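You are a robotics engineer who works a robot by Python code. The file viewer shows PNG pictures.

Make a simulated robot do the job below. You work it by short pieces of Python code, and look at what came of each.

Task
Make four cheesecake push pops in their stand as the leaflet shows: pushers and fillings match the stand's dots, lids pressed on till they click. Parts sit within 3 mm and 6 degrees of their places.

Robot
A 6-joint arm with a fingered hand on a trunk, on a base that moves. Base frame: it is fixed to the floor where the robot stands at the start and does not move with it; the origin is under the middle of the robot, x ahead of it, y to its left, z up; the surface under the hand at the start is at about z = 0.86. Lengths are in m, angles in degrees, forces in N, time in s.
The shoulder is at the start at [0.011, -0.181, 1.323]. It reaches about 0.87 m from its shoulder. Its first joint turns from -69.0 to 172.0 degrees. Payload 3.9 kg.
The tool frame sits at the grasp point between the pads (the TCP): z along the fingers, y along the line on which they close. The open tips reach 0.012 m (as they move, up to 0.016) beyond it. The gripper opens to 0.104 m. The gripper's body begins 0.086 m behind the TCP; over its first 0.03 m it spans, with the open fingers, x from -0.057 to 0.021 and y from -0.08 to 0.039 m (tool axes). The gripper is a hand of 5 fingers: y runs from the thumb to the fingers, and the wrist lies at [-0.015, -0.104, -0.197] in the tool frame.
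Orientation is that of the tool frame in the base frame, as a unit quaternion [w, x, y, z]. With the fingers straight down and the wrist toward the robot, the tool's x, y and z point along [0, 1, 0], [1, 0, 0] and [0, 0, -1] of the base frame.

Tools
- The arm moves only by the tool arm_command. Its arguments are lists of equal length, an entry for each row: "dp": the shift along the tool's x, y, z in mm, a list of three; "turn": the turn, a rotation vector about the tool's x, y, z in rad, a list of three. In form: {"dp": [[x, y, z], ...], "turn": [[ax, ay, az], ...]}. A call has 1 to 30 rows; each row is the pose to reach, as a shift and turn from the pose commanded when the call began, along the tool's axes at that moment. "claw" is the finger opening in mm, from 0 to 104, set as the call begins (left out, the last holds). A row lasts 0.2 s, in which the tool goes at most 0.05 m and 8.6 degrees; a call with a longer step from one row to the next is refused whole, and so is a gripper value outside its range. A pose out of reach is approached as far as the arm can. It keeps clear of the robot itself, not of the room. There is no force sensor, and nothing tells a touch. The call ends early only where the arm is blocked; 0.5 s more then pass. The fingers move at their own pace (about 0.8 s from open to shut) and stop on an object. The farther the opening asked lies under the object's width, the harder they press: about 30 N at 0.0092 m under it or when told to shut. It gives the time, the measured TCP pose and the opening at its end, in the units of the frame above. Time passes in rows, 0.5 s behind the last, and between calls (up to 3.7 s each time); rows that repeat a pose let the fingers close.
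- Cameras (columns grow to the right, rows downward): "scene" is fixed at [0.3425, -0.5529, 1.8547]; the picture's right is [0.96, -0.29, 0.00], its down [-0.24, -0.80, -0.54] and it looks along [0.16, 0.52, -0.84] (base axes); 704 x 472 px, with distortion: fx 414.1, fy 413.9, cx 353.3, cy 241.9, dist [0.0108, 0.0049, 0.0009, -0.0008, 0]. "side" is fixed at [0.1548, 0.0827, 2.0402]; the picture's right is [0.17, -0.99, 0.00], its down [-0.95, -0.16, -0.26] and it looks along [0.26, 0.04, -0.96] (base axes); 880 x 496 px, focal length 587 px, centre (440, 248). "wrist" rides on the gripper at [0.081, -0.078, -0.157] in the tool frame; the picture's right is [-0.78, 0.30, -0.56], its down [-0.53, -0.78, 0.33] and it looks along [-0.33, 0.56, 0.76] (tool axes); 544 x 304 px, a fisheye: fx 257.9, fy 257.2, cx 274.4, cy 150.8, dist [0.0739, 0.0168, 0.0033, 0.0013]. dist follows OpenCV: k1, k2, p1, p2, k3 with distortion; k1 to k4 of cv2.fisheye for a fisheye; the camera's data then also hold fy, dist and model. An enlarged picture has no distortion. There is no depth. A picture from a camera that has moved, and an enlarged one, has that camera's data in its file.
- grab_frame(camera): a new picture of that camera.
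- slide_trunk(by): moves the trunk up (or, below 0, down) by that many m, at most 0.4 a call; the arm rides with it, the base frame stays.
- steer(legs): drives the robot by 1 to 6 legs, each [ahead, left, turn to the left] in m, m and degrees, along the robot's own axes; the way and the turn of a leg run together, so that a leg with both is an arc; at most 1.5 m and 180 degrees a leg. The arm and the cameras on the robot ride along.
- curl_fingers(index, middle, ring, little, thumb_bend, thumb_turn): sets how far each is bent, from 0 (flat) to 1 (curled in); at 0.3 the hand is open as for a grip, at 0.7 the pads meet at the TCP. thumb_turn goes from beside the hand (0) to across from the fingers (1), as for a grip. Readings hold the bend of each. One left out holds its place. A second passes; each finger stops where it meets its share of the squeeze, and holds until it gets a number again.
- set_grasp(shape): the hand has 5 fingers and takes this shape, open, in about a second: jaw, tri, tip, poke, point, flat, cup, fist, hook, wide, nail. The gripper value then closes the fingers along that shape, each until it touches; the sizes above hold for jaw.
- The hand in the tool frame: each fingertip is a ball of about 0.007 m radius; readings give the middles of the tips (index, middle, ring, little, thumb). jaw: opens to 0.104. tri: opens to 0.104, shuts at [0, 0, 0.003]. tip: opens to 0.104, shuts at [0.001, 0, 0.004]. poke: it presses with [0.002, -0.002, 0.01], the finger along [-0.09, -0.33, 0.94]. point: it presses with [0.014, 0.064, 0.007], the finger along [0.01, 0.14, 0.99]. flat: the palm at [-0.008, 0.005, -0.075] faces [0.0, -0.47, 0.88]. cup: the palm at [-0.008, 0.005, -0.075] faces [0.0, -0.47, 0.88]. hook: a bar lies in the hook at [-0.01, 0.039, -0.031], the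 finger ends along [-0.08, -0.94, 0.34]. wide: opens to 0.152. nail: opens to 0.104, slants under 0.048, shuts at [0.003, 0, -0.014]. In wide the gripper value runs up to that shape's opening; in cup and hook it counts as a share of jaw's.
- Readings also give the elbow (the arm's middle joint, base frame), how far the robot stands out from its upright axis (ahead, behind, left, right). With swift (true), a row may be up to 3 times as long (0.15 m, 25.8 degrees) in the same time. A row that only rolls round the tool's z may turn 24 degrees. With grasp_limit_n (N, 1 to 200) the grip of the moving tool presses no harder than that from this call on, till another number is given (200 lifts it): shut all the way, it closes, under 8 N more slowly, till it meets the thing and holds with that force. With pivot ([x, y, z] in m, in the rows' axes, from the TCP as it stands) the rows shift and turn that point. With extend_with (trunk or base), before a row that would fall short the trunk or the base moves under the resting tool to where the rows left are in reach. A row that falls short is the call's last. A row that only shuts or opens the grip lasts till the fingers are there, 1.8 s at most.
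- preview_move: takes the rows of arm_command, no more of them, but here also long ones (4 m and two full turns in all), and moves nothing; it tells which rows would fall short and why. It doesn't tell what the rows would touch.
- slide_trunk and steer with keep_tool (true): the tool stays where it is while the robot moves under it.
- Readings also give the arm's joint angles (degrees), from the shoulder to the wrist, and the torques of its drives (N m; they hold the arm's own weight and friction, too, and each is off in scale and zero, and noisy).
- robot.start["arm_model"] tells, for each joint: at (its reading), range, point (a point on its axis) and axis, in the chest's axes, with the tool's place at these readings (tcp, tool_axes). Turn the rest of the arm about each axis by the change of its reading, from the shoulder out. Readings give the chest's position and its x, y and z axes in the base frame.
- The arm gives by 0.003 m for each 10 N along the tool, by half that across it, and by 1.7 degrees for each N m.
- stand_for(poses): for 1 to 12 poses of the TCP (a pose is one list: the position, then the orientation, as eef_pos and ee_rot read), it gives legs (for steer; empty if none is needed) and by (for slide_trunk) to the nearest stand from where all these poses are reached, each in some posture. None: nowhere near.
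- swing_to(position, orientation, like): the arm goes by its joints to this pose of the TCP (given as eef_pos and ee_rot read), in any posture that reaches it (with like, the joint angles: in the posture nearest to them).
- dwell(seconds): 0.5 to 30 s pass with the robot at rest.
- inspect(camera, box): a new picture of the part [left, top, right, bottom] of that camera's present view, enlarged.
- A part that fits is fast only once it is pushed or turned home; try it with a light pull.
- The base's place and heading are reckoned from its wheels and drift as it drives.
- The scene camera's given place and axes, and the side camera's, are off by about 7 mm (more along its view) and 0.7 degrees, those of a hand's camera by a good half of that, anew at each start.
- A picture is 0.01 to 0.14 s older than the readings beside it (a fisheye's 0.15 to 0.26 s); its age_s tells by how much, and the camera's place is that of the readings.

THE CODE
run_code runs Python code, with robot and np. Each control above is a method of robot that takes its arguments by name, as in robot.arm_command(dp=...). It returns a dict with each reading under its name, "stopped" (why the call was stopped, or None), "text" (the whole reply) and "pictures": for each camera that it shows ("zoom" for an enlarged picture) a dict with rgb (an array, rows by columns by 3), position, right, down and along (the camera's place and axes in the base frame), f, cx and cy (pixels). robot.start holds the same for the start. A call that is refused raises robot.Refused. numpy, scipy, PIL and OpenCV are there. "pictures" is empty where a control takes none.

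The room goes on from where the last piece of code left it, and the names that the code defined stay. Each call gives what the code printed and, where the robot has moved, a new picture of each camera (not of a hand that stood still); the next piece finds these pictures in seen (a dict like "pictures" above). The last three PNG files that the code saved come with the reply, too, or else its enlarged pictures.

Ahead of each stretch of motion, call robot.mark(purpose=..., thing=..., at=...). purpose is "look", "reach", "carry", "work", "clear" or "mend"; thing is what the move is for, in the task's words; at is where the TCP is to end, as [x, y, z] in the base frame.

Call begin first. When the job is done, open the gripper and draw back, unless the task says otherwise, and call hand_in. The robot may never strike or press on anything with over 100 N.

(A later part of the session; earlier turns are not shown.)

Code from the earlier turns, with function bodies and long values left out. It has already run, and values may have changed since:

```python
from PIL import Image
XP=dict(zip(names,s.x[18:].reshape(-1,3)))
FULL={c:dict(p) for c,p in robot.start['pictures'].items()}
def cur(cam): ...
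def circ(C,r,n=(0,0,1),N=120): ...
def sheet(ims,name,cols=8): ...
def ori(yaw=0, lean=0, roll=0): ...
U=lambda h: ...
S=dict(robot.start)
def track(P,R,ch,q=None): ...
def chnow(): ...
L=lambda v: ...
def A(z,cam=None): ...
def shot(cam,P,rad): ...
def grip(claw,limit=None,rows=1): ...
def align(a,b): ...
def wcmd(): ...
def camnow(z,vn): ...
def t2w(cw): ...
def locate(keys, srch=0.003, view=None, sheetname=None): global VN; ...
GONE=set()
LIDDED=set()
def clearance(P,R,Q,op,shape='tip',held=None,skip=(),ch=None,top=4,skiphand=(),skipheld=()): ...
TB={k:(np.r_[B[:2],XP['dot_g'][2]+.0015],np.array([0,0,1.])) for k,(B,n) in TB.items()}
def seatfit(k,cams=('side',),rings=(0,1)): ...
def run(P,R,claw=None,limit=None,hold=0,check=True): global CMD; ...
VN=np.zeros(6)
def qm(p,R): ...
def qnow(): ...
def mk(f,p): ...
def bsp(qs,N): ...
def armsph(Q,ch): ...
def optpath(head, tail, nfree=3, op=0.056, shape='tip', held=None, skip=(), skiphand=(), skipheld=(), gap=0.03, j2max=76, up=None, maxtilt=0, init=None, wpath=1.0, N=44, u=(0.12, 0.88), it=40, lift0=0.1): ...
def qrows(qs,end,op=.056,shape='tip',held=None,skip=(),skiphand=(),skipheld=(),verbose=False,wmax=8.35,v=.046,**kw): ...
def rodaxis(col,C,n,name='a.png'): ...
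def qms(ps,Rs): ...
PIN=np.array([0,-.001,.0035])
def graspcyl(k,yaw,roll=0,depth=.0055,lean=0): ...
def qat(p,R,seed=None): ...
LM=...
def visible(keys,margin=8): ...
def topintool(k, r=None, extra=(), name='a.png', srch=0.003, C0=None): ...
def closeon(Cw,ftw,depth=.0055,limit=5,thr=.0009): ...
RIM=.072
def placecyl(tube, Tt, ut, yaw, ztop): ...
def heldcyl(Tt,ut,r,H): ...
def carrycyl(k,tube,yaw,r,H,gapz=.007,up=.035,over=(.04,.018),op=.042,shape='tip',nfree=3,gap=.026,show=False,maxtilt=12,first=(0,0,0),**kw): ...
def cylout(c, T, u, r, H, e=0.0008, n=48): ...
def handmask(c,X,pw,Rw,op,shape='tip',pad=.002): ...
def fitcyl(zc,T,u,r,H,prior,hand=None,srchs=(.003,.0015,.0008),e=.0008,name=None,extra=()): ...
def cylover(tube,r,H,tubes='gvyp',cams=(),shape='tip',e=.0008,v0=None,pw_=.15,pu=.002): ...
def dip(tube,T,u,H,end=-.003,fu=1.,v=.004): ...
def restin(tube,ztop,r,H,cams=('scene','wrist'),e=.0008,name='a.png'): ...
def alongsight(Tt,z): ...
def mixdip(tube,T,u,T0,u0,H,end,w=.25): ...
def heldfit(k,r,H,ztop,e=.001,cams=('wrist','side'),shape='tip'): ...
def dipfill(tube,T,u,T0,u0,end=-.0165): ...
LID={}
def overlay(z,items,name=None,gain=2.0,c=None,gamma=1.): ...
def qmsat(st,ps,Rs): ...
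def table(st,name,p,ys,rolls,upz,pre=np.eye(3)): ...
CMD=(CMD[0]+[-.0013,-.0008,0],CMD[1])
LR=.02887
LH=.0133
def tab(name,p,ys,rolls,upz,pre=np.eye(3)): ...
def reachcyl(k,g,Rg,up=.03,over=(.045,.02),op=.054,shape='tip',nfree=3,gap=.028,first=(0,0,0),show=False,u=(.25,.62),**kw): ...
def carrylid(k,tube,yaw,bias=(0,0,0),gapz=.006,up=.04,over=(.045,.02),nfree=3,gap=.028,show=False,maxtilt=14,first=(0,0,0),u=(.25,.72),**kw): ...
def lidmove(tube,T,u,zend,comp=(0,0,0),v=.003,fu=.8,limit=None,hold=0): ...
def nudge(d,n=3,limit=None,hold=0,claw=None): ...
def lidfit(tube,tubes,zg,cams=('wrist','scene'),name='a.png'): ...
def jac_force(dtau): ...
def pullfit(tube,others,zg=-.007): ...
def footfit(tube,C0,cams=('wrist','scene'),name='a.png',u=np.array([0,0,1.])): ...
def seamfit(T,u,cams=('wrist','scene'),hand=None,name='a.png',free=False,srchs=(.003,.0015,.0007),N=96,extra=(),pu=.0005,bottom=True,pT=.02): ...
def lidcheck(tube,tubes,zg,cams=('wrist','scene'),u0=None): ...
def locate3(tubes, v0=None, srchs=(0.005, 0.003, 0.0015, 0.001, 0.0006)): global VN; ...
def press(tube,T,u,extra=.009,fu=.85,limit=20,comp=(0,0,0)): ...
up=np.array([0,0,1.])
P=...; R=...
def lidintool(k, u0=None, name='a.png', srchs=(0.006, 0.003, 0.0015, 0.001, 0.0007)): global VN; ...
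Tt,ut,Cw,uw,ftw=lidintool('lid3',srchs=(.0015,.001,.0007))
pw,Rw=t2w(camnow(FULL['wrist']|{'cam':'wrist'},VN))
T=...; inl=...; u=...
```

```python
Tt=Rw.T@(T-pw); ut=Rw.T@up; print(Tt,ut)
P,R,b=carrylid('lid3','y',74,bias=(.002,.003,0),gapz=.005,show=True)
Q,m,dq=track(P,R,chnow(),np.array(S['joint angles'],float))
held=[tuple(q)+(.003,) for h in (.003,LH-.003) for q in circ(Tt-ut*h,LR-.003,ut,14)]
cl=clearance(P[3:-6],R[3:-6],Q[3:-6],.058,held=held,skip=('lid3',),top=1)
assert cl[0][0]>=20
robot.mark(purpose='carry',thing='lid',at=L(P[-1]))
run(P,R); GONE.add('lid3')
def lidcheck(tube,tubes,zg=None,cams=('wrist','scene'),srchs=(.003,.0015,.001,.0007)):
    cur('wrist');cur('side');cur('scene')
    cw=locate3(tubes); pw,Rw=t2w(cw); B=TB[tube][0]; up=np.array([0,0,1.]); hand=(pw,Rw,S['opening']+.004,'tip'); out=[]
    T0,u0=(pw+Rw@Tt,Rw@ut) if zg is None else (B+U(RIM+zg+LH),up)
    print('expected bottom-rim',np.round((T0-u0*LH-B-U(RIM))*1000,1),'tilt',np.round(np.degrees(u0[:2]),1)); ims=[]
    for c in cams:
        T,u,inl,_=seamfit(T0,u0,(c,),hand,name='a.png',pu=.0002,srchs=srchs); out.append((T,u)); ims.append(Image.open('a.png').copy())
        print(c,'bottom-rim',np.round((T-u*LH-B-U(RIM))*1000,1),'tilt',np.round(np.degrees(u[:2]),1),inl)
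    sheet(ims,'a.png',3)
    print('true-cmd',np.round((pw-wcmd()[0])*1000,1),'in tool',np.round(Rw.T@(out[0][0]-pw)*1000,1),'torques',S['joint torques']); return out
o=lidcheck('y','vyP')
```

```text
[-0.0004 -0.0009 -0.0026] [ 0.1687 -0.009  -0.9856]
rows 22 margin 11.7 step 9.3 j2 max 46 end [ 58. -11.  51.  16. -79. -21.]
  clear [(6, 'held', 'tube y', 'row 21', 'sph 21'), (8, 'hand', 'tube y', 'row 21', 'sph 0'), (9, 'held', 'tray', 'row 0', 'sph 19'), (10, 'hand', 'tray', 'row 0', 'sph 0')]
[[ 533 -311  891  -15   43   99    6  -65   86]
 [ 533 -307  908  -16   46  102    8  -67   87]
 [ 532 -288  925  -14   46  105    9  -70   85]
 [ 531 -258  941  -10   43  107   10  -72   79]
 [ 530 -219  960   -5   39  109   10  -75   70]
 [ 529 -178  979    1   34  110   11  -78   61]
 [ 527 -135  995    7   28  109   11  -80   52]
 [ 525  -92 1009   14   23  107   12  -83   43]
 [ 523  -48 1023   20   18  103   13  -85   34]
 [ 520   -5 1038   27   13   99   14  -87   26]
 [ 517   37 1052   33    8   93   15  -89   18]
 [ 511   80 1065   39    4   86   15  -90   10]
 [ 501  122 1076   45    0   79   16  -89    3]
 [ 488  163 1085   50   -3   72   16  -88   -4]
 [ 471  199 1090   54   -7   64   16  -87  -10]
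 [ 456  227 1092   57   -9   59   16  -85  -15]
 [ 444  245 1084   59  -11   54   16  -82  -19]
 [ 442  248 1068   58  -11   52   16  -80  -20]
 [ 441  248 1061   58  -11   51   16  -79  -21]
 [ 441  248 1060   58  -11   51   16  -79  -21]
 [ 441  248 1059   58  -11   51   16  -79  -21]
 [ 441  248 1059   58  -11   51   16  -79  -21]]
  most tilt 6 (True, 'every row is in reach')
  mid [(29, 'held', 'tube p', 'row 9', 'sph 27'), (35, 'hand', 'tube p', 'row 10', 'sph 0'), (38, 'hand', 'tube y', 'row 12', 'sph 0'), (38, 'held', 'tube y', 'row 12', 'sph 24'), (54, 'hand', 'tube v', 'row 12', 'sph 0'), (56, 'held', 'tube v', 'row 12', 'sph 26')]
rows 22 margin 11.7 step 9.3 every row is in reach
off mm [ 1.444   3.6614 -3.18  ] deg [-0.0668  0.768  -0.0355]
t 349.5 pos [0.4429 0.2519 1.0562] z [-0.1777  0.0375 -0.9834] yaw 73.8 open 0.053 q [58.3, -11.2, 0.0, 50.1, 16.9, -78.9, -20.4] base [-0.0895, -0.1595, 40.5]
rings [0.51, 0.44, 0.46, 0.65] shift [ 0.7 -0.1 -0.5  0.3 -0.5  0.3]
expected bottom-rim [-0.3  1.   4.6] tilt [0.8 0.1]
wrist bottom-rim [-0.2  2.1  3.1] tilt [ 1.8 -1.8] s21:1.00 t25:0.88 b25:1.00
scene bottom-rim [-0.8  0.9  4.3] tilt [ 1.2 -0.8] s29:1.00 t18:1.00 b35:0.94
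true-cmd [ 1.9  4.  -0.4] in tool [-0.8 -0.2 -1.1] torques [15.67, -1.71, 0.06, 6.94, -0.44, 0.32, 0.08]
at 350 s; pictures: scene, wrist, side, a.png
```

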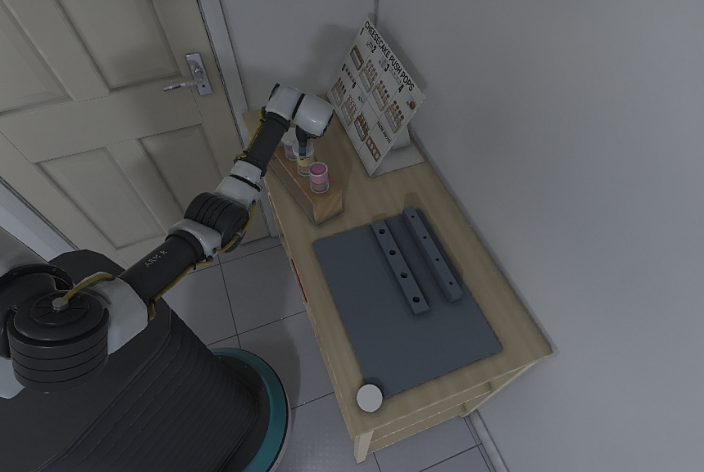

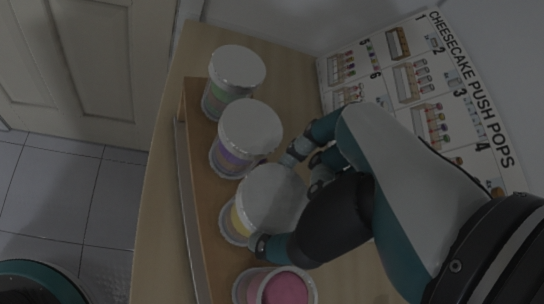

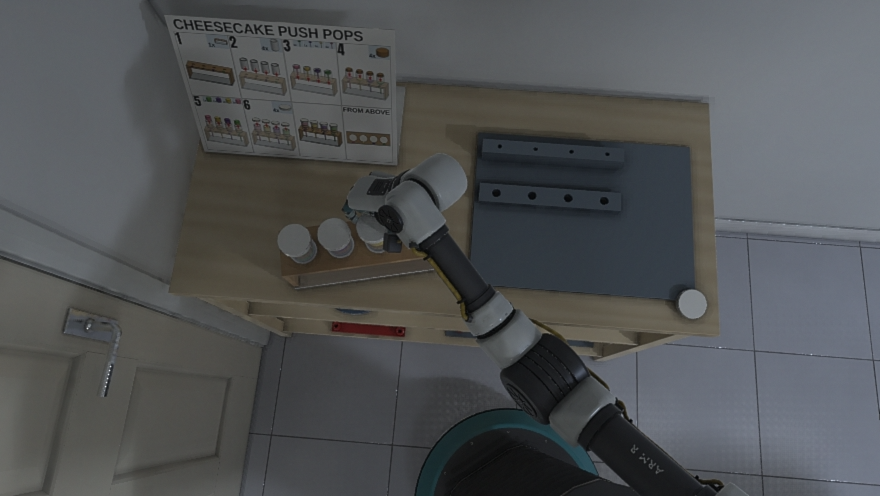

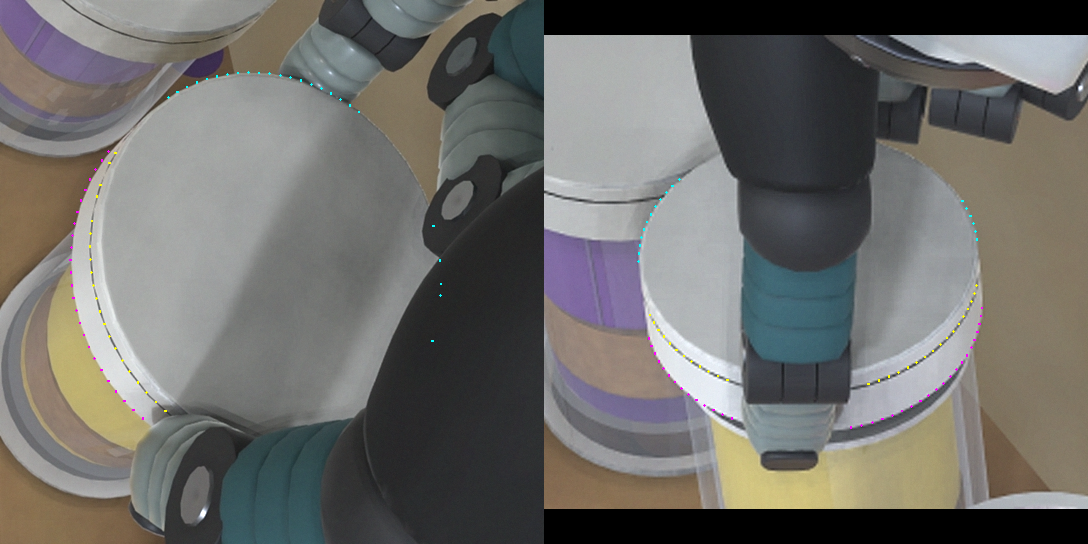

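```python
def fuse(o,wz=.5):
    # the point nearest to both cameras' lines of sight, and the mean axis
    cs=[camnow(FULL['wrist']|{'cam':'wrist'},VN)['position'],A(FULL['scene'],'scene')['position']]; M=np.zeros((3,3)); b=np.zeros(3)
    for (T,u),c in zip(o,cs):
        P=T-u*LH*.4; v=(P-c)/np.linalg.norm(P-c); W=np.eye(3)-.93*np.outer(v,v); M+=W; b+=W@P
    u=o[0][1]*.45+o[1][1]*.55; u/=np.linalg.norm(u); return np.linalg.solve(M,b)+u*LH*.4,u
T,u=fuse(o); print((T-u*LH-TB['y'][0]-U(RIM))*1000,np.degrees(u[:2]))
pw,Rw=t2w(camnow(FULL['wrist']|{'cam':'wrist'},VN)); Tt,ut=Rw.T@(T-pw),Rw.T@u
robot.mark(purpose='carry',thing='lid',at=L(CMD[0]+[.001,-.001,-.003]))
lidmove('y',T,u,.0008,comp=(.0006,.0005,0),fu=.85)
o=lidcheck('y','vyP'); T,u=fuse(o); print((T-u*LH-TB['y'][0]-U(RIM))*1000,np.degrees(u[:2]))
```

```text
[-0.607   1.7222  3.7204] [ 1.4385 -1.2384]
rows 6 margin 11.5 step 0.8 every row is in reach
off mm [ 1.3986  4.664  -1.279 ] deg [-0.0203  0.6217 -0.0818]
t 350.8 pos [0.4438 0.2519 1.0552] z [-0.1542  0.0202 -0.9878] yaw 73.7 open 0.0524 q [58.0, -11.8, 0.0, 50.1, 14.8, -78.6, -20.7] base [-0.0895, -0.1595, 40.5]
rings [0.51, 0.47, 0.49, 0.57] shift [-0.8  0.2 -0.7 -1.6 -0.6  0.3]
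expected bottom-rim [-0.4  0.1  1.2] tilt [ 0.  -0.3]
wrist bottom-rim [-0.   0.6  0.3] tilt [ 0.5 -1. ] s22:1.00 t28:0.89 b25:0.96
scene bottom-rim [-0.3 -0.1  1.5] tilt [-0.2  0.2] s30:1.00 t19:1.00 b35:0.74
true-cmd [0.8 3.5 0. ] in tool [-0.9 -0.  -0.8] torques [15.31, -1.93, 0.25, 6.73, -0.47, 0.42, 0.08]
[-0.2986  0.2882  1.0539] [ 0.1365 -0.3573]
at 351 s; pictures: scene, wrist, side, a.png
```

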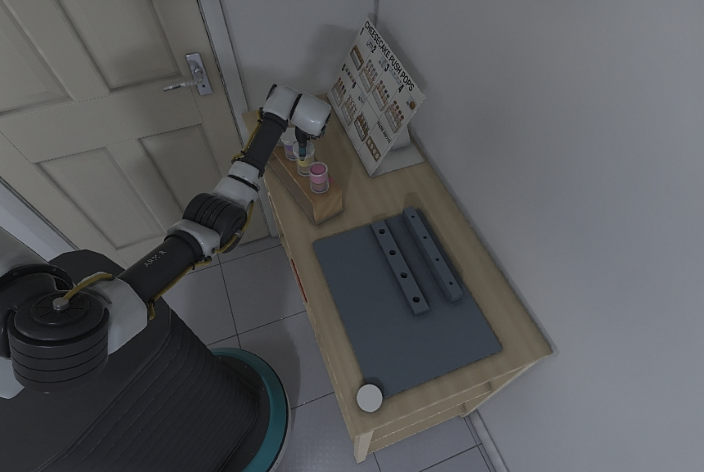

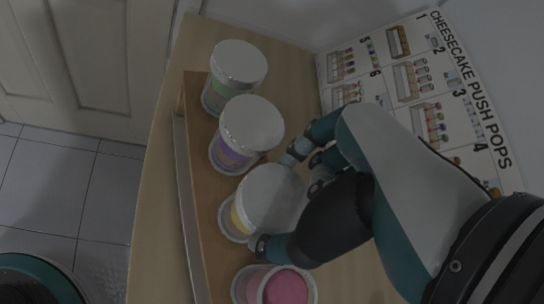

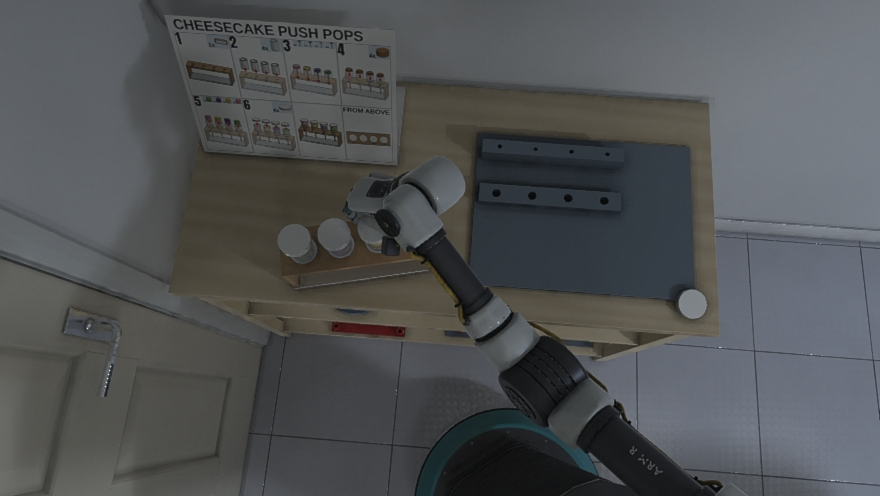

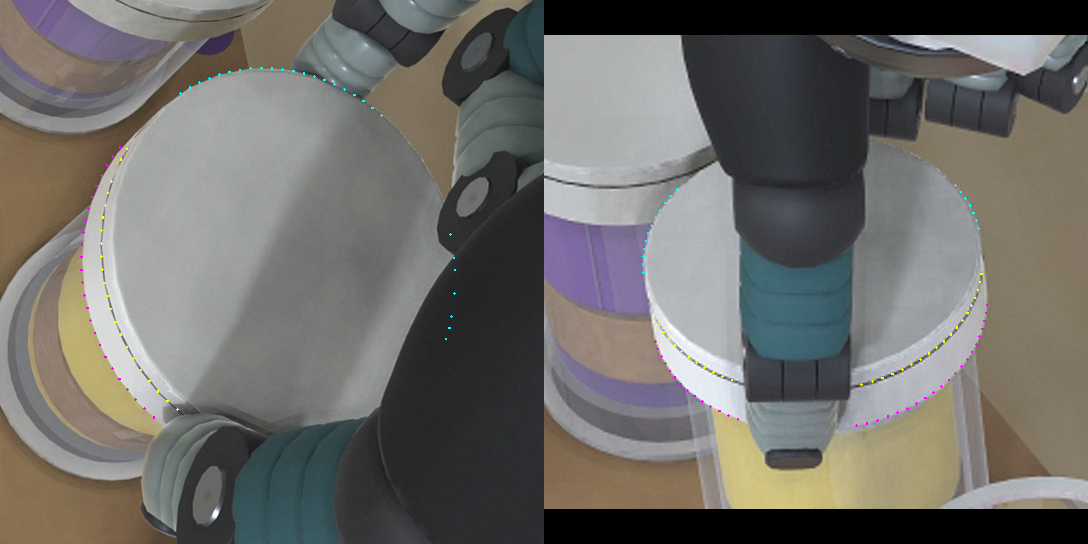

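```python
robot.mark(purpose='carry',thing='lid',at=L(CMD[0]-U(.006)))
nudge((.0003,-.0001,-.006),3)
o=lidcheck('y','vyP'); T,u=fuse(o); print((T-u*LH-TB['y'][0]-U(RIM))*1000,np.degrees(u[:2])); tau0=np.array(S['joint torques'])
```

```text
rows 3 margin 11.6 step 0.3 every row is in reach
off mm [ 2.0986  3.764  -1.479 ] deg [0.0042 0.7349 0.0313]
t 351.6 pos [0.4448 0.2509 1.049 ] z [-0.1562  0.0203 -0.9875] yaw 73.8 open 0.0527 q [58.0, -11.6, 0.0, 49.0, 15.0, -77.7, -21.1] base [-0.0895, -0.1595, 40.5]
rings [0.5, 0.44, 0.47, 0.6] shift [ 0.1 -0.6 -2.1  0.1 -1.2 -1.1]
expected bottom-rim [ 0.1 -0.7 -3.3] tilt [ 0.1 -0.2]
wrist bottom-rim [ 0.3 -0.3 -3.4] tilt [ 0.6 -0. ] s21:1.00 t27:0.78 b27:1.00
scene bottom-rim [ 0.5 -0.4 -3.9] tilt [0.1 0.6] s30:1.00 t19:1.00 b35:1.00
true-cmd [1.  2.9 1.5] in tool [-0.5 -0.1 -1.6] torques [15.72, -1.87, 0.0, 7.08, -0.37, 0.48, 0.0]
[ 0.4483 -0.3412 -3.794 ] [0.3704 0.3294]
at 352 s; pictures: scene, wrist, side, a.png
```

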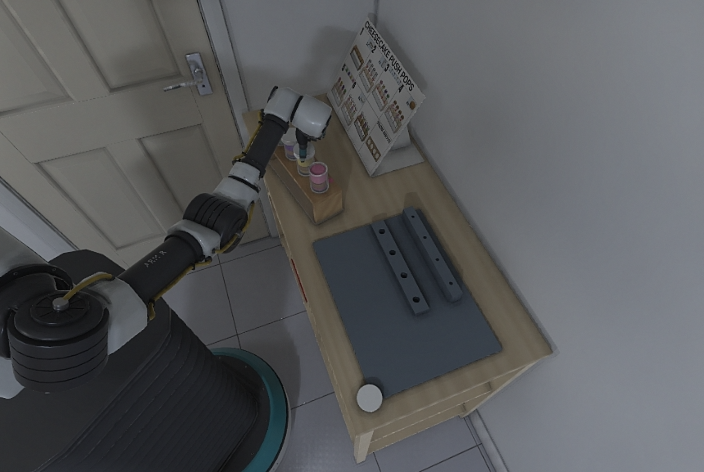

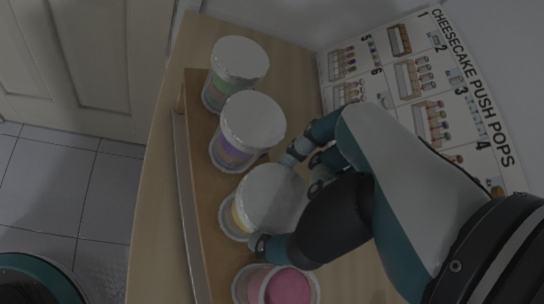

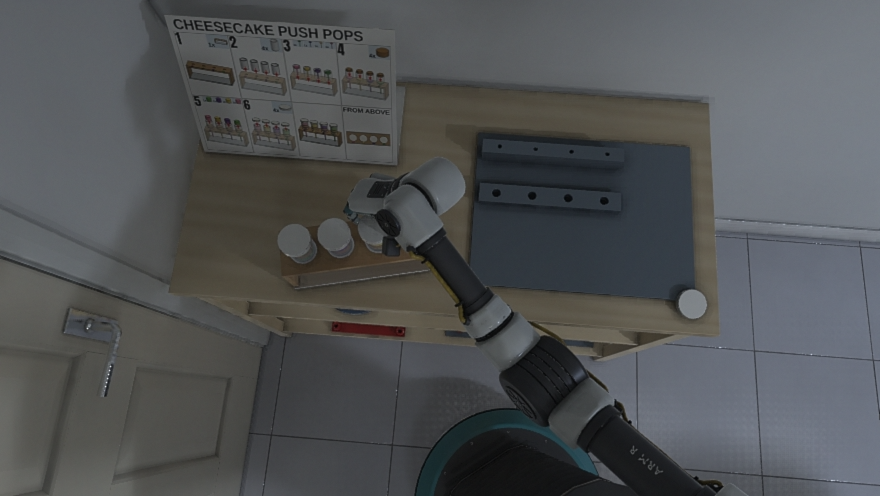

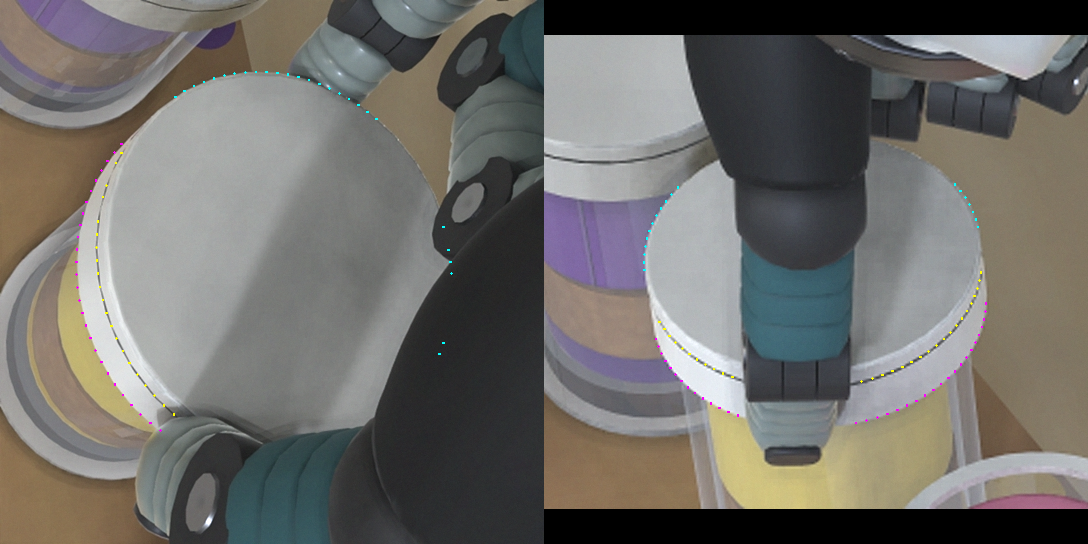

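```python
robot.mark(purpose='work',thing='lid',at=L(CMD[0]-U(.016)))
press('y',T,u,extra=.009,fu=.5,comp=(.0001,-.0002,0))
print(np.array(S['joint torques'])-tau0,S['fingertips'])
o=lidcheck('y','vyP',-.0107)
```

```text
rows 9 margin 11.6 step 0.4 every row is in reach
off mm [1.5811 4.4524 5.7404] deg [ 0.2603  0.6297 -0.0006]
t 353.7 pos [0.4439 0.2517 1.0403] z [-0.1512  0.0276 -0.9881] yaw 73.8 open 0.0475 q [57.7, -11.5, 0.0, 47.8, 15.2, -75.7, -21.8] base [-0.0895, -0.1595, 40.5]
[-5.28 -0.27 -0.07 -3.85 -0.55 -0.41  0.  ] [[0.001, 0.0308, 0.0033], [-0.0087, -0.0023, -0.0577], [-0.025, -0.0042, -0.065], [-0.0372, -0.0058, -0.0705], [0.0015, -0.0337, 0.0033]]
rings [0.5, 0.43, 0.47, 0.56] shift [ 0.5 -0.3 -1.1 -0.1 -1.2 -1.2]
expected bottom-rim [  0.    0.  -10.7] tilt [0. 0.]
wrist bottom-rim [-0.1 -0.6 -8.8] tilt [-0.5  1.6] s20:1.00 t24:0.92 b23:1.00
scene bottom-rim [  0.1   0.1 -10.6] tilt [0.1 0.3] s29:1.00 t17:1.00 b35:1.00
true-cmd [1.3 3.7 7.4] in tool [ 0.5 -1.1 -6.2] torques [10.44, -2.14, -0.07, 3.23, -0.92, 0.07, 0.0]
at 354 s; pictures: scene, wrist, side, a.png
```

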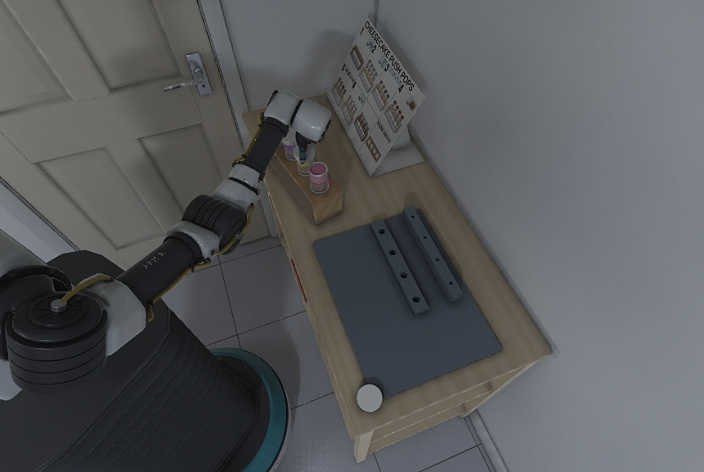

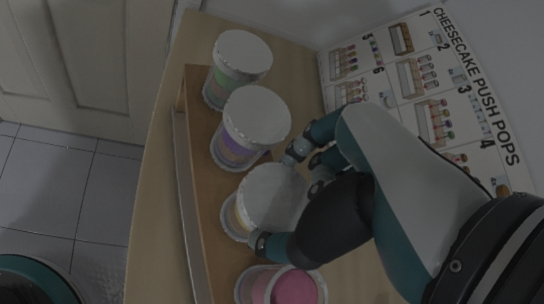

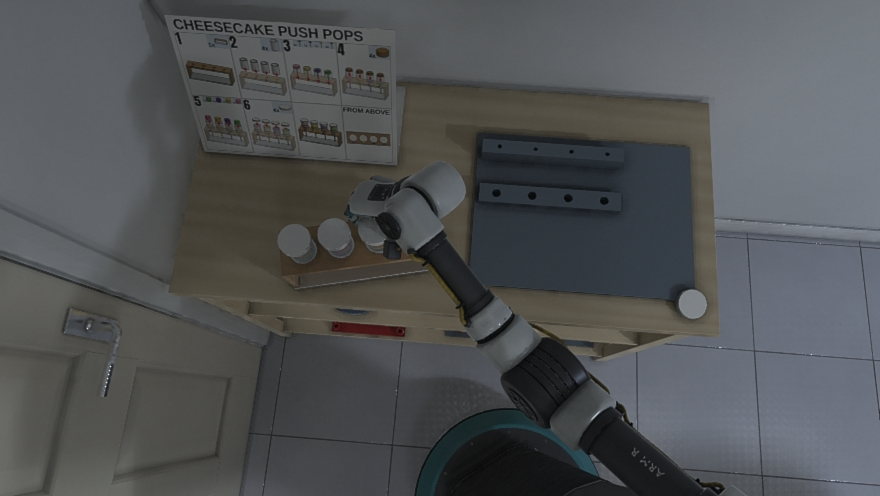

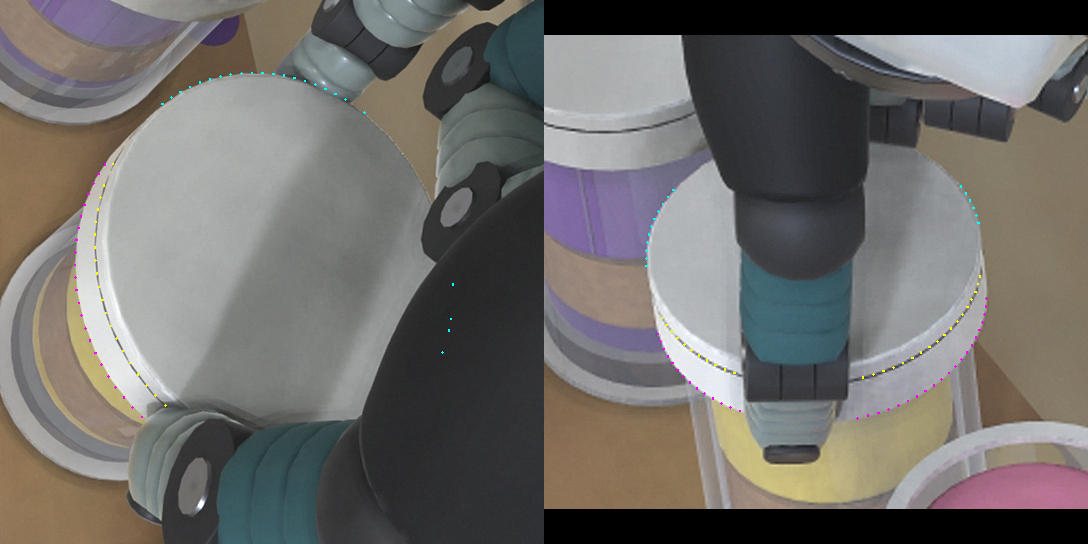

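```python
robot.mark(purpose='work',thing='lid',at=L(CMD[0]+U(.013)))
d=np.array([[0,0,.004],[0,0,.0085],[.0003,.0001,.0118],[.0006,.0002,.013]])
run(CMD[0]+d,np.array([CMD[1]]*4))
o=lidcheck('y','gvP',-.0075)
C=footfit('y',TB['y'][0]+U(.003),name='b.png')
```

```text
rows 4 margin 11.8 step 0.6 every row is in reach
off mm [ 0.6811  4.6524 -3.5596] deg [-0.1762  0.8074  0.0322]
t 355.1 pos [0.4436 0.2521 1.044 ] z [-0.1542  0.02   -0.9878] yaw 73.8 open 0.0471 q [57.7, -11.7, 0.0, 48.9, 14.9, -77.2, -21.2] base [-0.0894, -0.1595, 40.5]
rings [0.29, 0.51, 0.47, 0.54] shift [-0.5 -0.2 -2.  -1.2 -0.5  0.2]
expected bottom-rim [ 0.   0.  -7.5] tilt [0. 0.]
wrist bottom-rim [ 0.2  0.9 -8.6] tilt [-0.  -0.5] s19:1.00 t18:0.89 b24:0.96
scene bottom-rim [-0.1  0.4 -8.1] tilt [-0.1 -0.1] s30:1.00 t19:1.00 b35:1.00
true-cmd [ 0.5  3.8 -1.4] in tool [-0.6 -0.1 -2.2] torques [16.95, -1.46, 0.03, 6.91, -0.27, 0.46, 0.02]
foot y - hole xy, - seat z (mm) [-0.1  1.3  1.1] [0.43, 0.28]
at 355 s; pictures: scene, wrist, side, a.png, b.png
```

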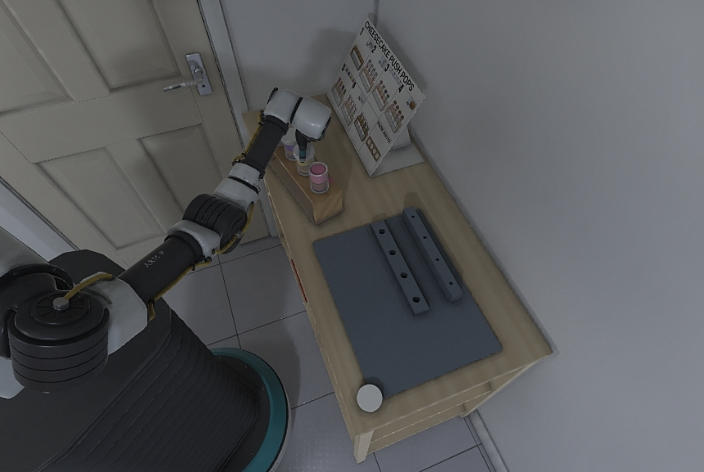

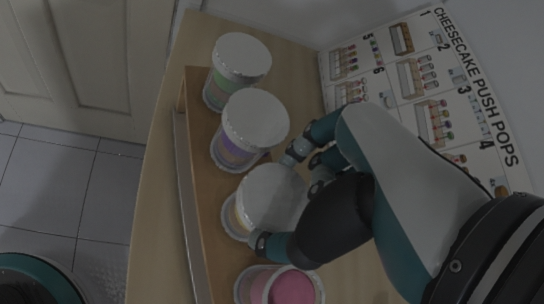

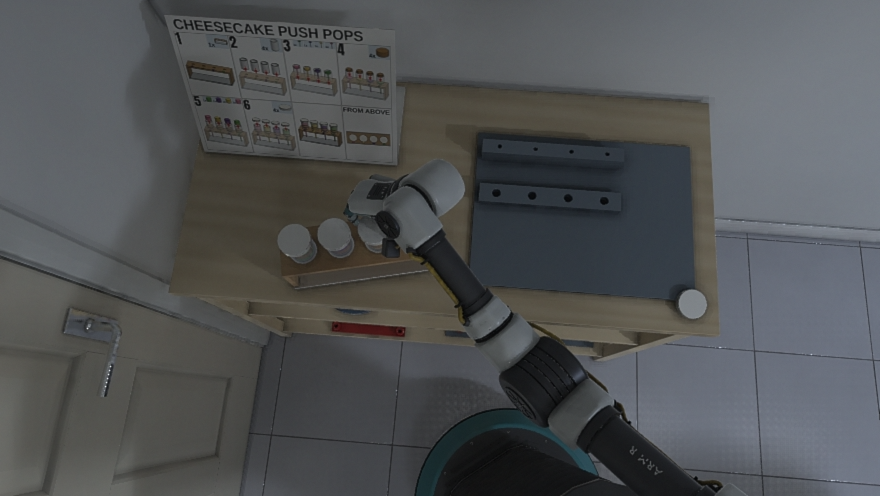

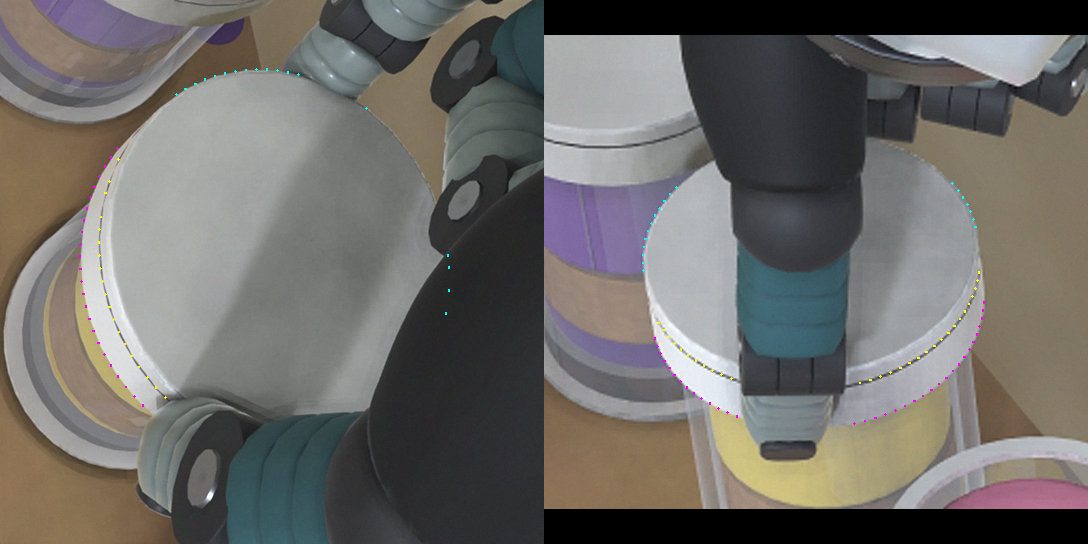

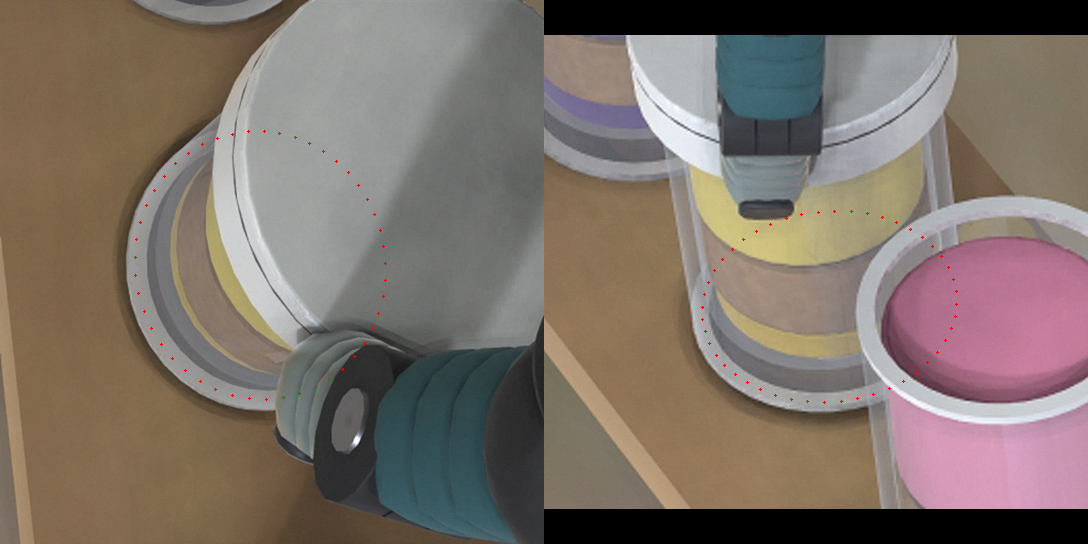

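```python
robot.mark(purpose='carry',thing='yellow push pop',at=L(CMD[0]+[0,-.0004,-.0048]))
d=np.array([[0,-.0003,-.0015],[0,-.0004,-.0038],[0,-.0004,-.0048]])
run(CMD[0]+d,np.array([CMD[1]]*3))
robot.mark(purpose='clear',thing='lid',at=L(CMD[0]))
grip(66); LIDDED.add('y')
o=lidcheck('y','gvP',-.0107)
C=footfit('y',TB['y'][0],name='b.png')
```

```text
rows 3 margin 11.6 step 0.3 every row is in reach
off mm [-0.1189  4.0524 -1.1596] deg [-0.063   0.7913  0.0241]
t 355.9 pos [0.4428 0.2511 1.0416] z [-0.154   0.022  -0.9878] yaw 73.8 open 0.0471 q [57.5, -11.6, 0.0, 48.7, 15.0, -76.7, -21.4] base [-0.0895, -0.1595, 40.5]
t 357.2 pos [0.4446 0.25   1.0402] z [-0.1542  0.0202 -0.9878] yaw 73.7 open 0.0666 q [57.4, -11.6, 0.0, 48.6, 15.0, -76.7, -21.4] base [-0.0894, -0.1595, 40.5]
[[0.0, 0.0397, 0.0038], [-0.009, -0.004, -0.0473], [-0.0252, -0.006, -0.0577], [-0.0368, -0.0077, -0.0641], [0.0006, -0.0407, 0.0026]] [0.44, 0.93, 0.97, 0.98, 0.44, 1.0]
rings [0.32, 0.51, 0.43, 0.53] shift [ 0.8 -0.7 -0.2 -0.4 -0.8  1.1]
expected bottom-rim [  0.    0.  -10.7] tilt [0. 0.]
wrist bottom-rim [ -0.    0.2 -10.4] tilt [0.  0.1] s23:1.00 t30:0.87 b28:0.96
scene bottom-rim [ -0.1   0.3 -10.8] tilt [0.1 0.1] s27:1.00 t18:1.00 b34:0.97
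true-cmd [ 1.   2.8 -0.8] in tool [ 0.7  0.4 -4.5] torques [16.04, -2.21, 0.22, 6.33, -0.36, 0.44, 0.06]
foot y - hole xy, - seat z (mm) [-0.5  0.7 -0.9] [0.49, 0.35]
at 357 s; pictures: scene, wrist, side, a.png, b.png
```

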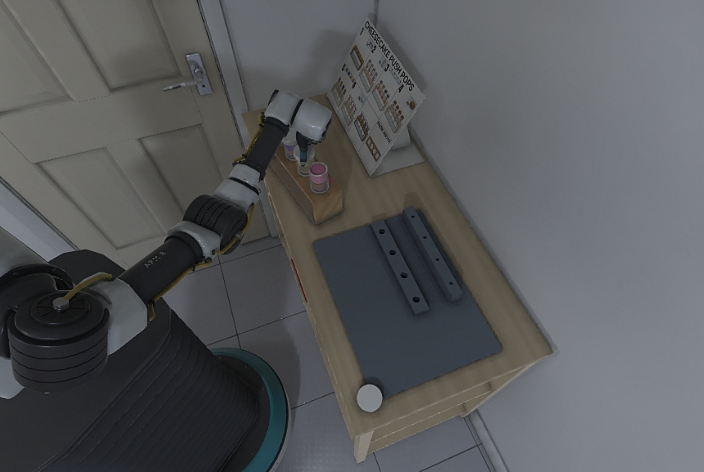

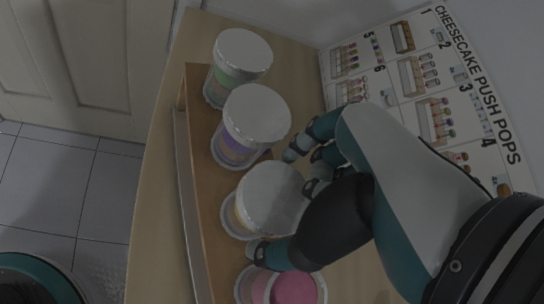

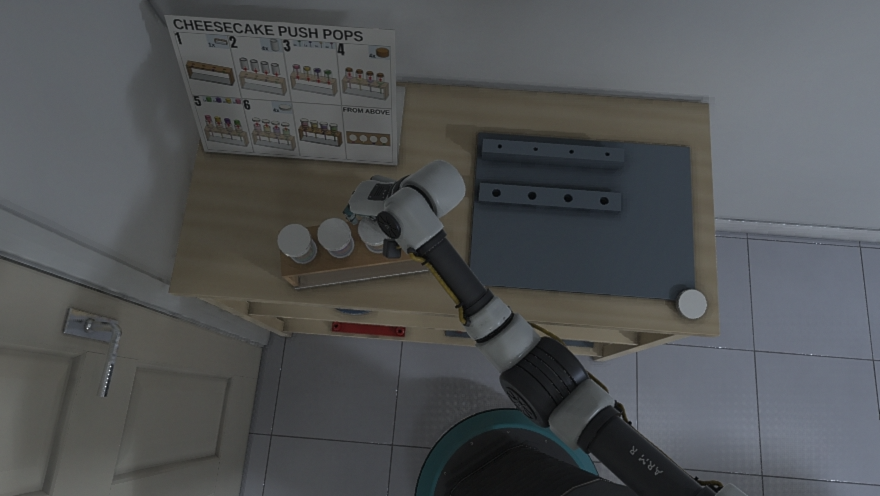

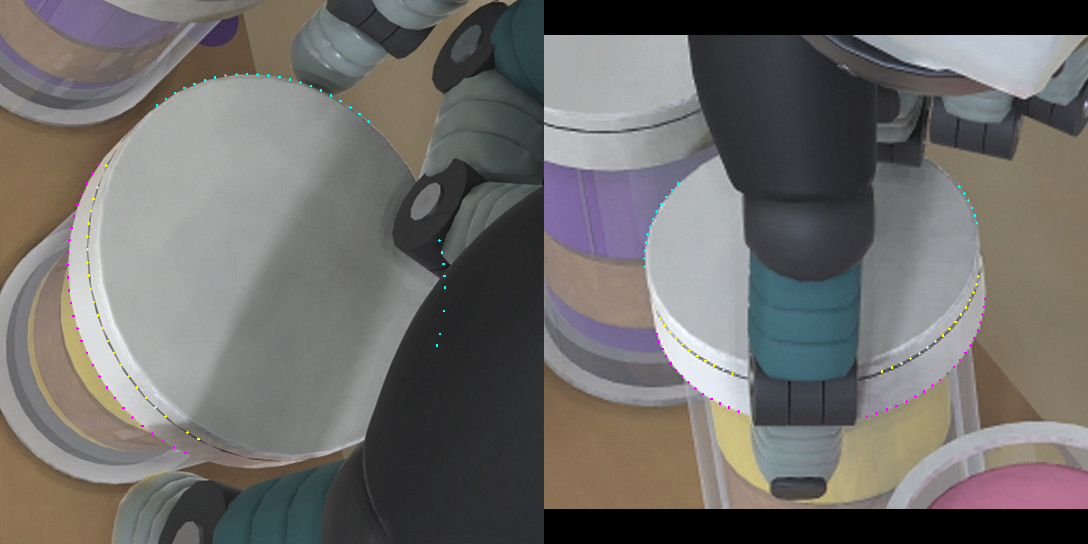

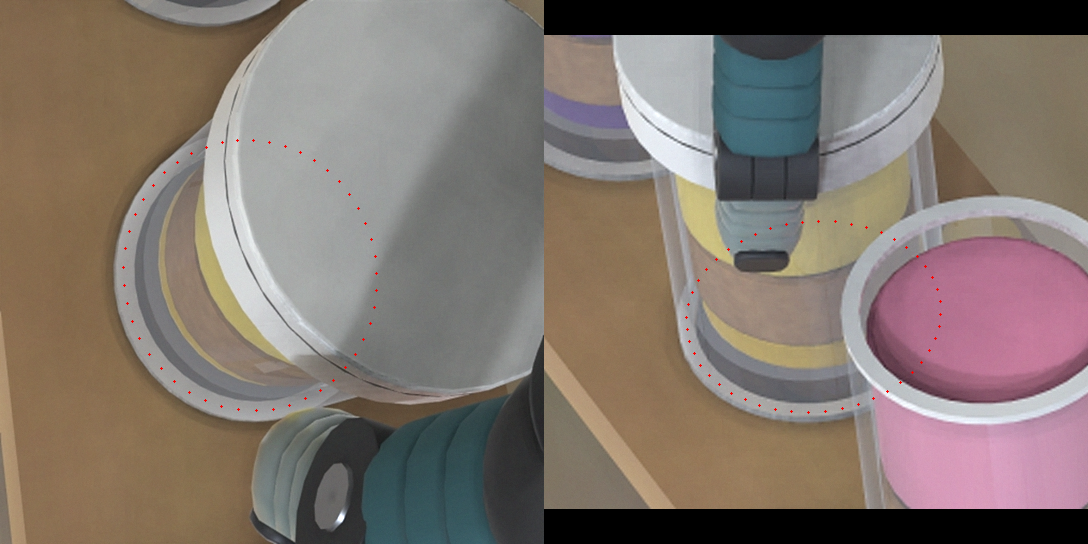

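```python
TB['y']=(np.r_[XP['h_y'][:2]+[-.0005,.0007],TB['y'][0][2]],np.array([0,0,1.]))
pw,Rw=t2w(camnow(FULL['wrist']|{'cam':'wrist'},VN))
for op in (.0666,.072,.076):
    for nm,t in (('index',[0,op/2+.0068,.0038]),('thumb',[0,-op/2-.0074,.003])):
        X=pw+Rw@t; print(op,nm,{k:round(1000*(np.linalg.norm((X-TB[k][0])[:2])-(LR if k in LIDDED else .0255)-.007),1) for k in 'vyp'})
T4,u4,inl,_=seamfit(LID['lid4'][0],LID['lid4'][1],('scene','side'),None,name='a.png',pu=.0001); print(T4,np.degrees(u4[:2]),inl); LID['lid4']=(T4,u4); XP['lid4']=T4.copy(); pre4=align(up,u4)
ch=chnow()
Rg=pre4@ori(-68,0,5); g=T4-u4*.0005-Rg@PIN
print(g,qat(g,Rg))
P,R=reachcyl('lid4',g+[.001,-.004,.0005],Rg,up=.065,over=(.06,.025),op=.072,show=True,gap=.032,u=(.2,.68))
Q,m,dq=track(P,R,chnow(),np.array(S['joint angles'],float)); print(clearance(P[2:-6],R[2:-6],Q[2:-6],.072,top=6)); print('proxy',(Q[:,1]+.45*Q[:,0]).min())
```

```text
0.0666 index {'v': np.float64(8.2), 'y': np.float64(3.5), 'p': np.float64(77.0)}
0.0666 thumb {'v': np.float64(72.9), 'y': np.float64(5.5), 'p': np.float64(13.2)}
0.072 index {'v': np.float64(7.0), 'y': np.float64(6.2), 'p': np.float64(79.5)}
0.072 thumb {'v': np.float64(75.4), 'y': np.float64(8.2), 'p': np.float64(12.0)}
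0.076 index {'v': np.float64(6.2), 'y': np.float64(8.2), 'p': np.float64(81.4)}
0.076 thumb {'v': np.float64(77.3), 'y': np.float64(10.2), 'p': np.float64(11.3)}
[ 0.4391 -0.3774  0.8809] [-8.7304 -5.0206] s0:0.00 t47:1.00 b23:1.00 s35:1.00 t48:1.00 b43:1.00
[ 0.4387 -0.3787  0.8838] [-29.2474  42.9081   0.     111.6058   0.6619 -88.4576 133.6457]
Traceback (most recent call last):
  File "code256", line 10, in <module>
    P,R=reachcyl('lid4',g+[.001,-.004,.0005],Rg,up=.065,over=(.06,.025),op=.072,show=True,gap=.032,u=(.2,.68))
        ~~~~~~~~^^^^^^^^^^^^^^^^^^^^^^^^^^^^^^^^^^^^^^^^^^^^^^^^^^^^^^^^^^^^^^^^^^^^^^^^^^^^^^^^^^^^^^^^^^^^^^
  File "code219", line 3, in reachcyl
    head=[cont(a,R0,q0,a+U(up)+first,R0)]; tail=[cont(g,Rg,qg,g+U(h),Rg) for h in over]+[qg]
                                                 ~~~~^^^^^^^^^^^^^^^^^^^
  File "code131", line 6, in cont
    if e>1e-4: raise RuntimeError('no posture by continuation %s %s'%(pb,np.round(q)))
               ^^^^^^^^^^^^^^^^^^^^^^^^^^^^^^^^^^^^^^^^^^^^^^^^^^^^^^^^^^^^^^^^^^^^^^^
RuntimeError: no posture by continuation [ 0.4397 -0.3827  0.9443] [-33.  55.   0. 123.  13. -97. 142.]
at 357 s; pictures: a.png
```

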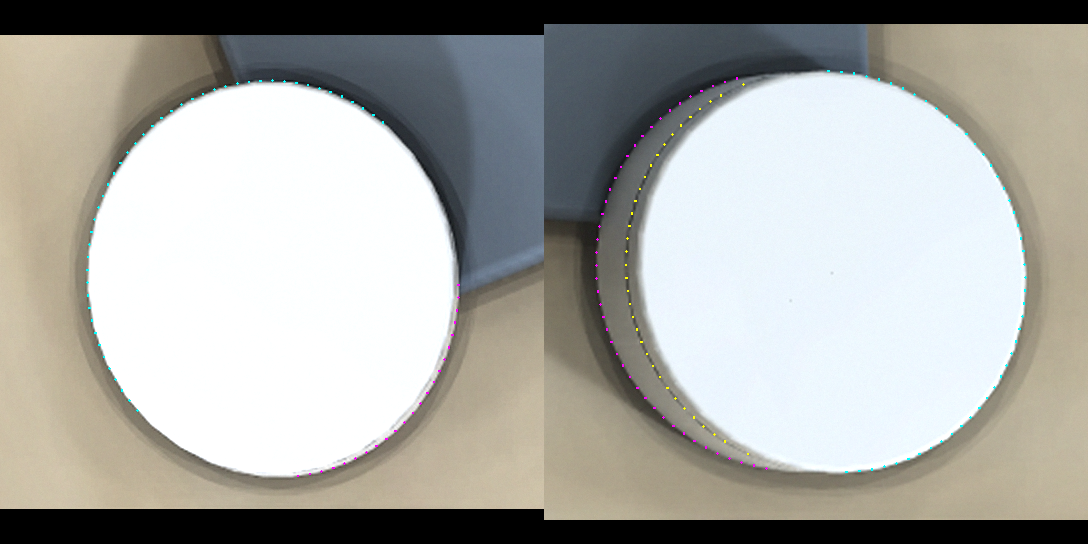

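```python
for upz in (.0,.045,.06): tab('lid4 %.3f'%upz,T4+[.001,-.004,.002],list(range(-88,-59,4)),[0,4,8],upz,pre=pre4)
Rg=pre4@ori(-76,0,5); g=T4-u4*.0005-Rg@PIN
print(g,qat(g,Rg))
P,R=reachcyl('lid4',g+[.001,-.004,.0005],Rg,up=.065,over=(.05,.022),op=.074,show=True,gap=.032,u=(.2,.68))
Q,m,dq=track(P,R,chnow(),np.array(S['joint angles'],float)); print(clearance(P[2:-6],R[2:-6],Q[2:-6],.074,top=6)); print('proxy',(Q[:,1]+.45*Q[:,0]).min())
```

```text
lid4 0.000 0 {-88: 11, -84: 13, -80: 15, -76: 18, -72: 20, -68: 23, -64: 25, -60: 28} [-30  45 111   2 -87 125]
lid4 0.000 4 {-88: 13, -84: 16, -80: 18, -76: 21, -72: 23, -68: 26, -64: 29, -60: 32} [-33  46 112   0 -83 130]
lid4 0.000 8 {-88: 16, -84: 18, -80: 21, -76: 24, -72: 27, -68: 30, -64: 32, -60: 30} [-34  45 112  -2 -82 136]
lid4 0.045 0 {-88: 8, -84: 10, -80: 12, -76: 15, -72: 17, -68: 20, -64: 19, -60: 15} [-26  43 110   4 -92 129]
lid4 0.045 4 {-88: 10, -84: 12, -80: 15, -76: 18, -72: 21, -68: 19, -64: 15, -60: 8} [-27  43 111   3 -92 135]
lid4 0.045 8 {-88: 12, -84: 14, -80: 17, -76: 20, -72: 21, -68: 18, -64: 12, -60: -9} [-29  42 111   0 -88 139]
lid4 0.060 0 {-88: 9, -84: 11, -80: 14, -76: 15, -72: 11, -68: -9, -64: -9, -60: -9} [-23  42 109   7 -97 133]
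lid4 0.060 4 {-88: 11, -84: 14, -80: 15, -76: 12, -72: -9, -68: -9, -64: -9, -60: -9} [-23  42 109   6 -97 139]
lid4 0.060 8 {-88: 12, -84: 12, -80: 12, -76: 6, -72: -9, -68: -9, -64: -9, -60: -9} [-24  40 109   3 -97 144]
[ 0.4386 -0.3787  0.8838] [-25.5106  41.3409   0.     110.4752   2.9646 -94.0536 137.2273]
rows 27 margin 11.6 step 10.6 j2 max 55 end [-26.  43. 111.   4. -93. 138.]
  clear [(4, 'hand', 'lid4', 'row 26', 'sph 11'), (5, 'hand', 'tube y', 'row 0', 'sph 0'), (7, 'hand', 'tube v', 'row 0', 'sph 0'), (10, 'hand', 'tray', 'row 26', 'sph 11')]
[[ 443  247 1051   56  -11   52   15  -79  -21]
 [ 446  243 1068   57  -11   55   15  -81  -19]
 [ 451  229 1083   56  -10   60   15  -85  -14]
 [ 457  207 1089   53   -8   66   16  -88   -8]
 [ 464  180 1088   49   -5   73   16  -90   -1]
 [ 468  149 1084   45   -3   80   17  -92    7]
 [ 471  116 1078   40    0   87   17  -94   15]
 [ 471   83 1072   36    3   94   17  -96   24]
 [ 471   49 1066   31    7  101   18  -97   32]
 [ 471   14 1060   26   11  106   18  -98   41]
 [ 469  -21 1052   21   15  111   18  -98   50]
 [ 468  -57 1044   16   19  116   17  -98   60]
 [ 467  -94 1036   10   24  119   17  -98   69]
 [ 465 -131 1027    5   29  122   16  -98   79]
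 [ 462 -167 1017   -1   35  124   16  -98   89]
 [ 459 -202 1005   -7   40  126   15  -98  100]
 [ 456 -237  991  -13   45  126   16  -97  110]
 [ 452 -271  975  -18   49  125   16  -97  121]
 [ 448 -306  959  -24   52  124   16  -97  131]
 [ 445 -341  943  -28   55  122   16  -96  139]
 [ 442 -369  928  -30   54  119   14  -96  144]
 [ 440 -384  908  -29   49  115   10  -95  143]
 [ 439 -385  893  -27   45  112    6  -94  140]
 [ 439 -384  886  -27   43  111    4  -94  138]
 [ 439 -384  885  -26   43  111    4  -94  138]
 [ 438 -384  884  -26   43  111    4  -93  138]
 [ 438 -384  884  -26   43  111    4  -93  138]]
(True, 'every row is in reach')
[(26, 'hand', 'tube y', 'row 0', 'sph 0'), (28, 'hand', 'tube p', 'row 3', 'sph 0'), (34, 'hand', 'lid4', 'row 18', 'sph 0'), (42, 'hand', 'tube v', 'row 0', 'sph 0'), (50, 'hand', 'tray', 'row 18', 'sph 11'), (51, 'hand', 'table', 'row 18', 'sph 0')]
proxy 14.048415916918833
at 357 s; pictures: scene, wrist, side
```

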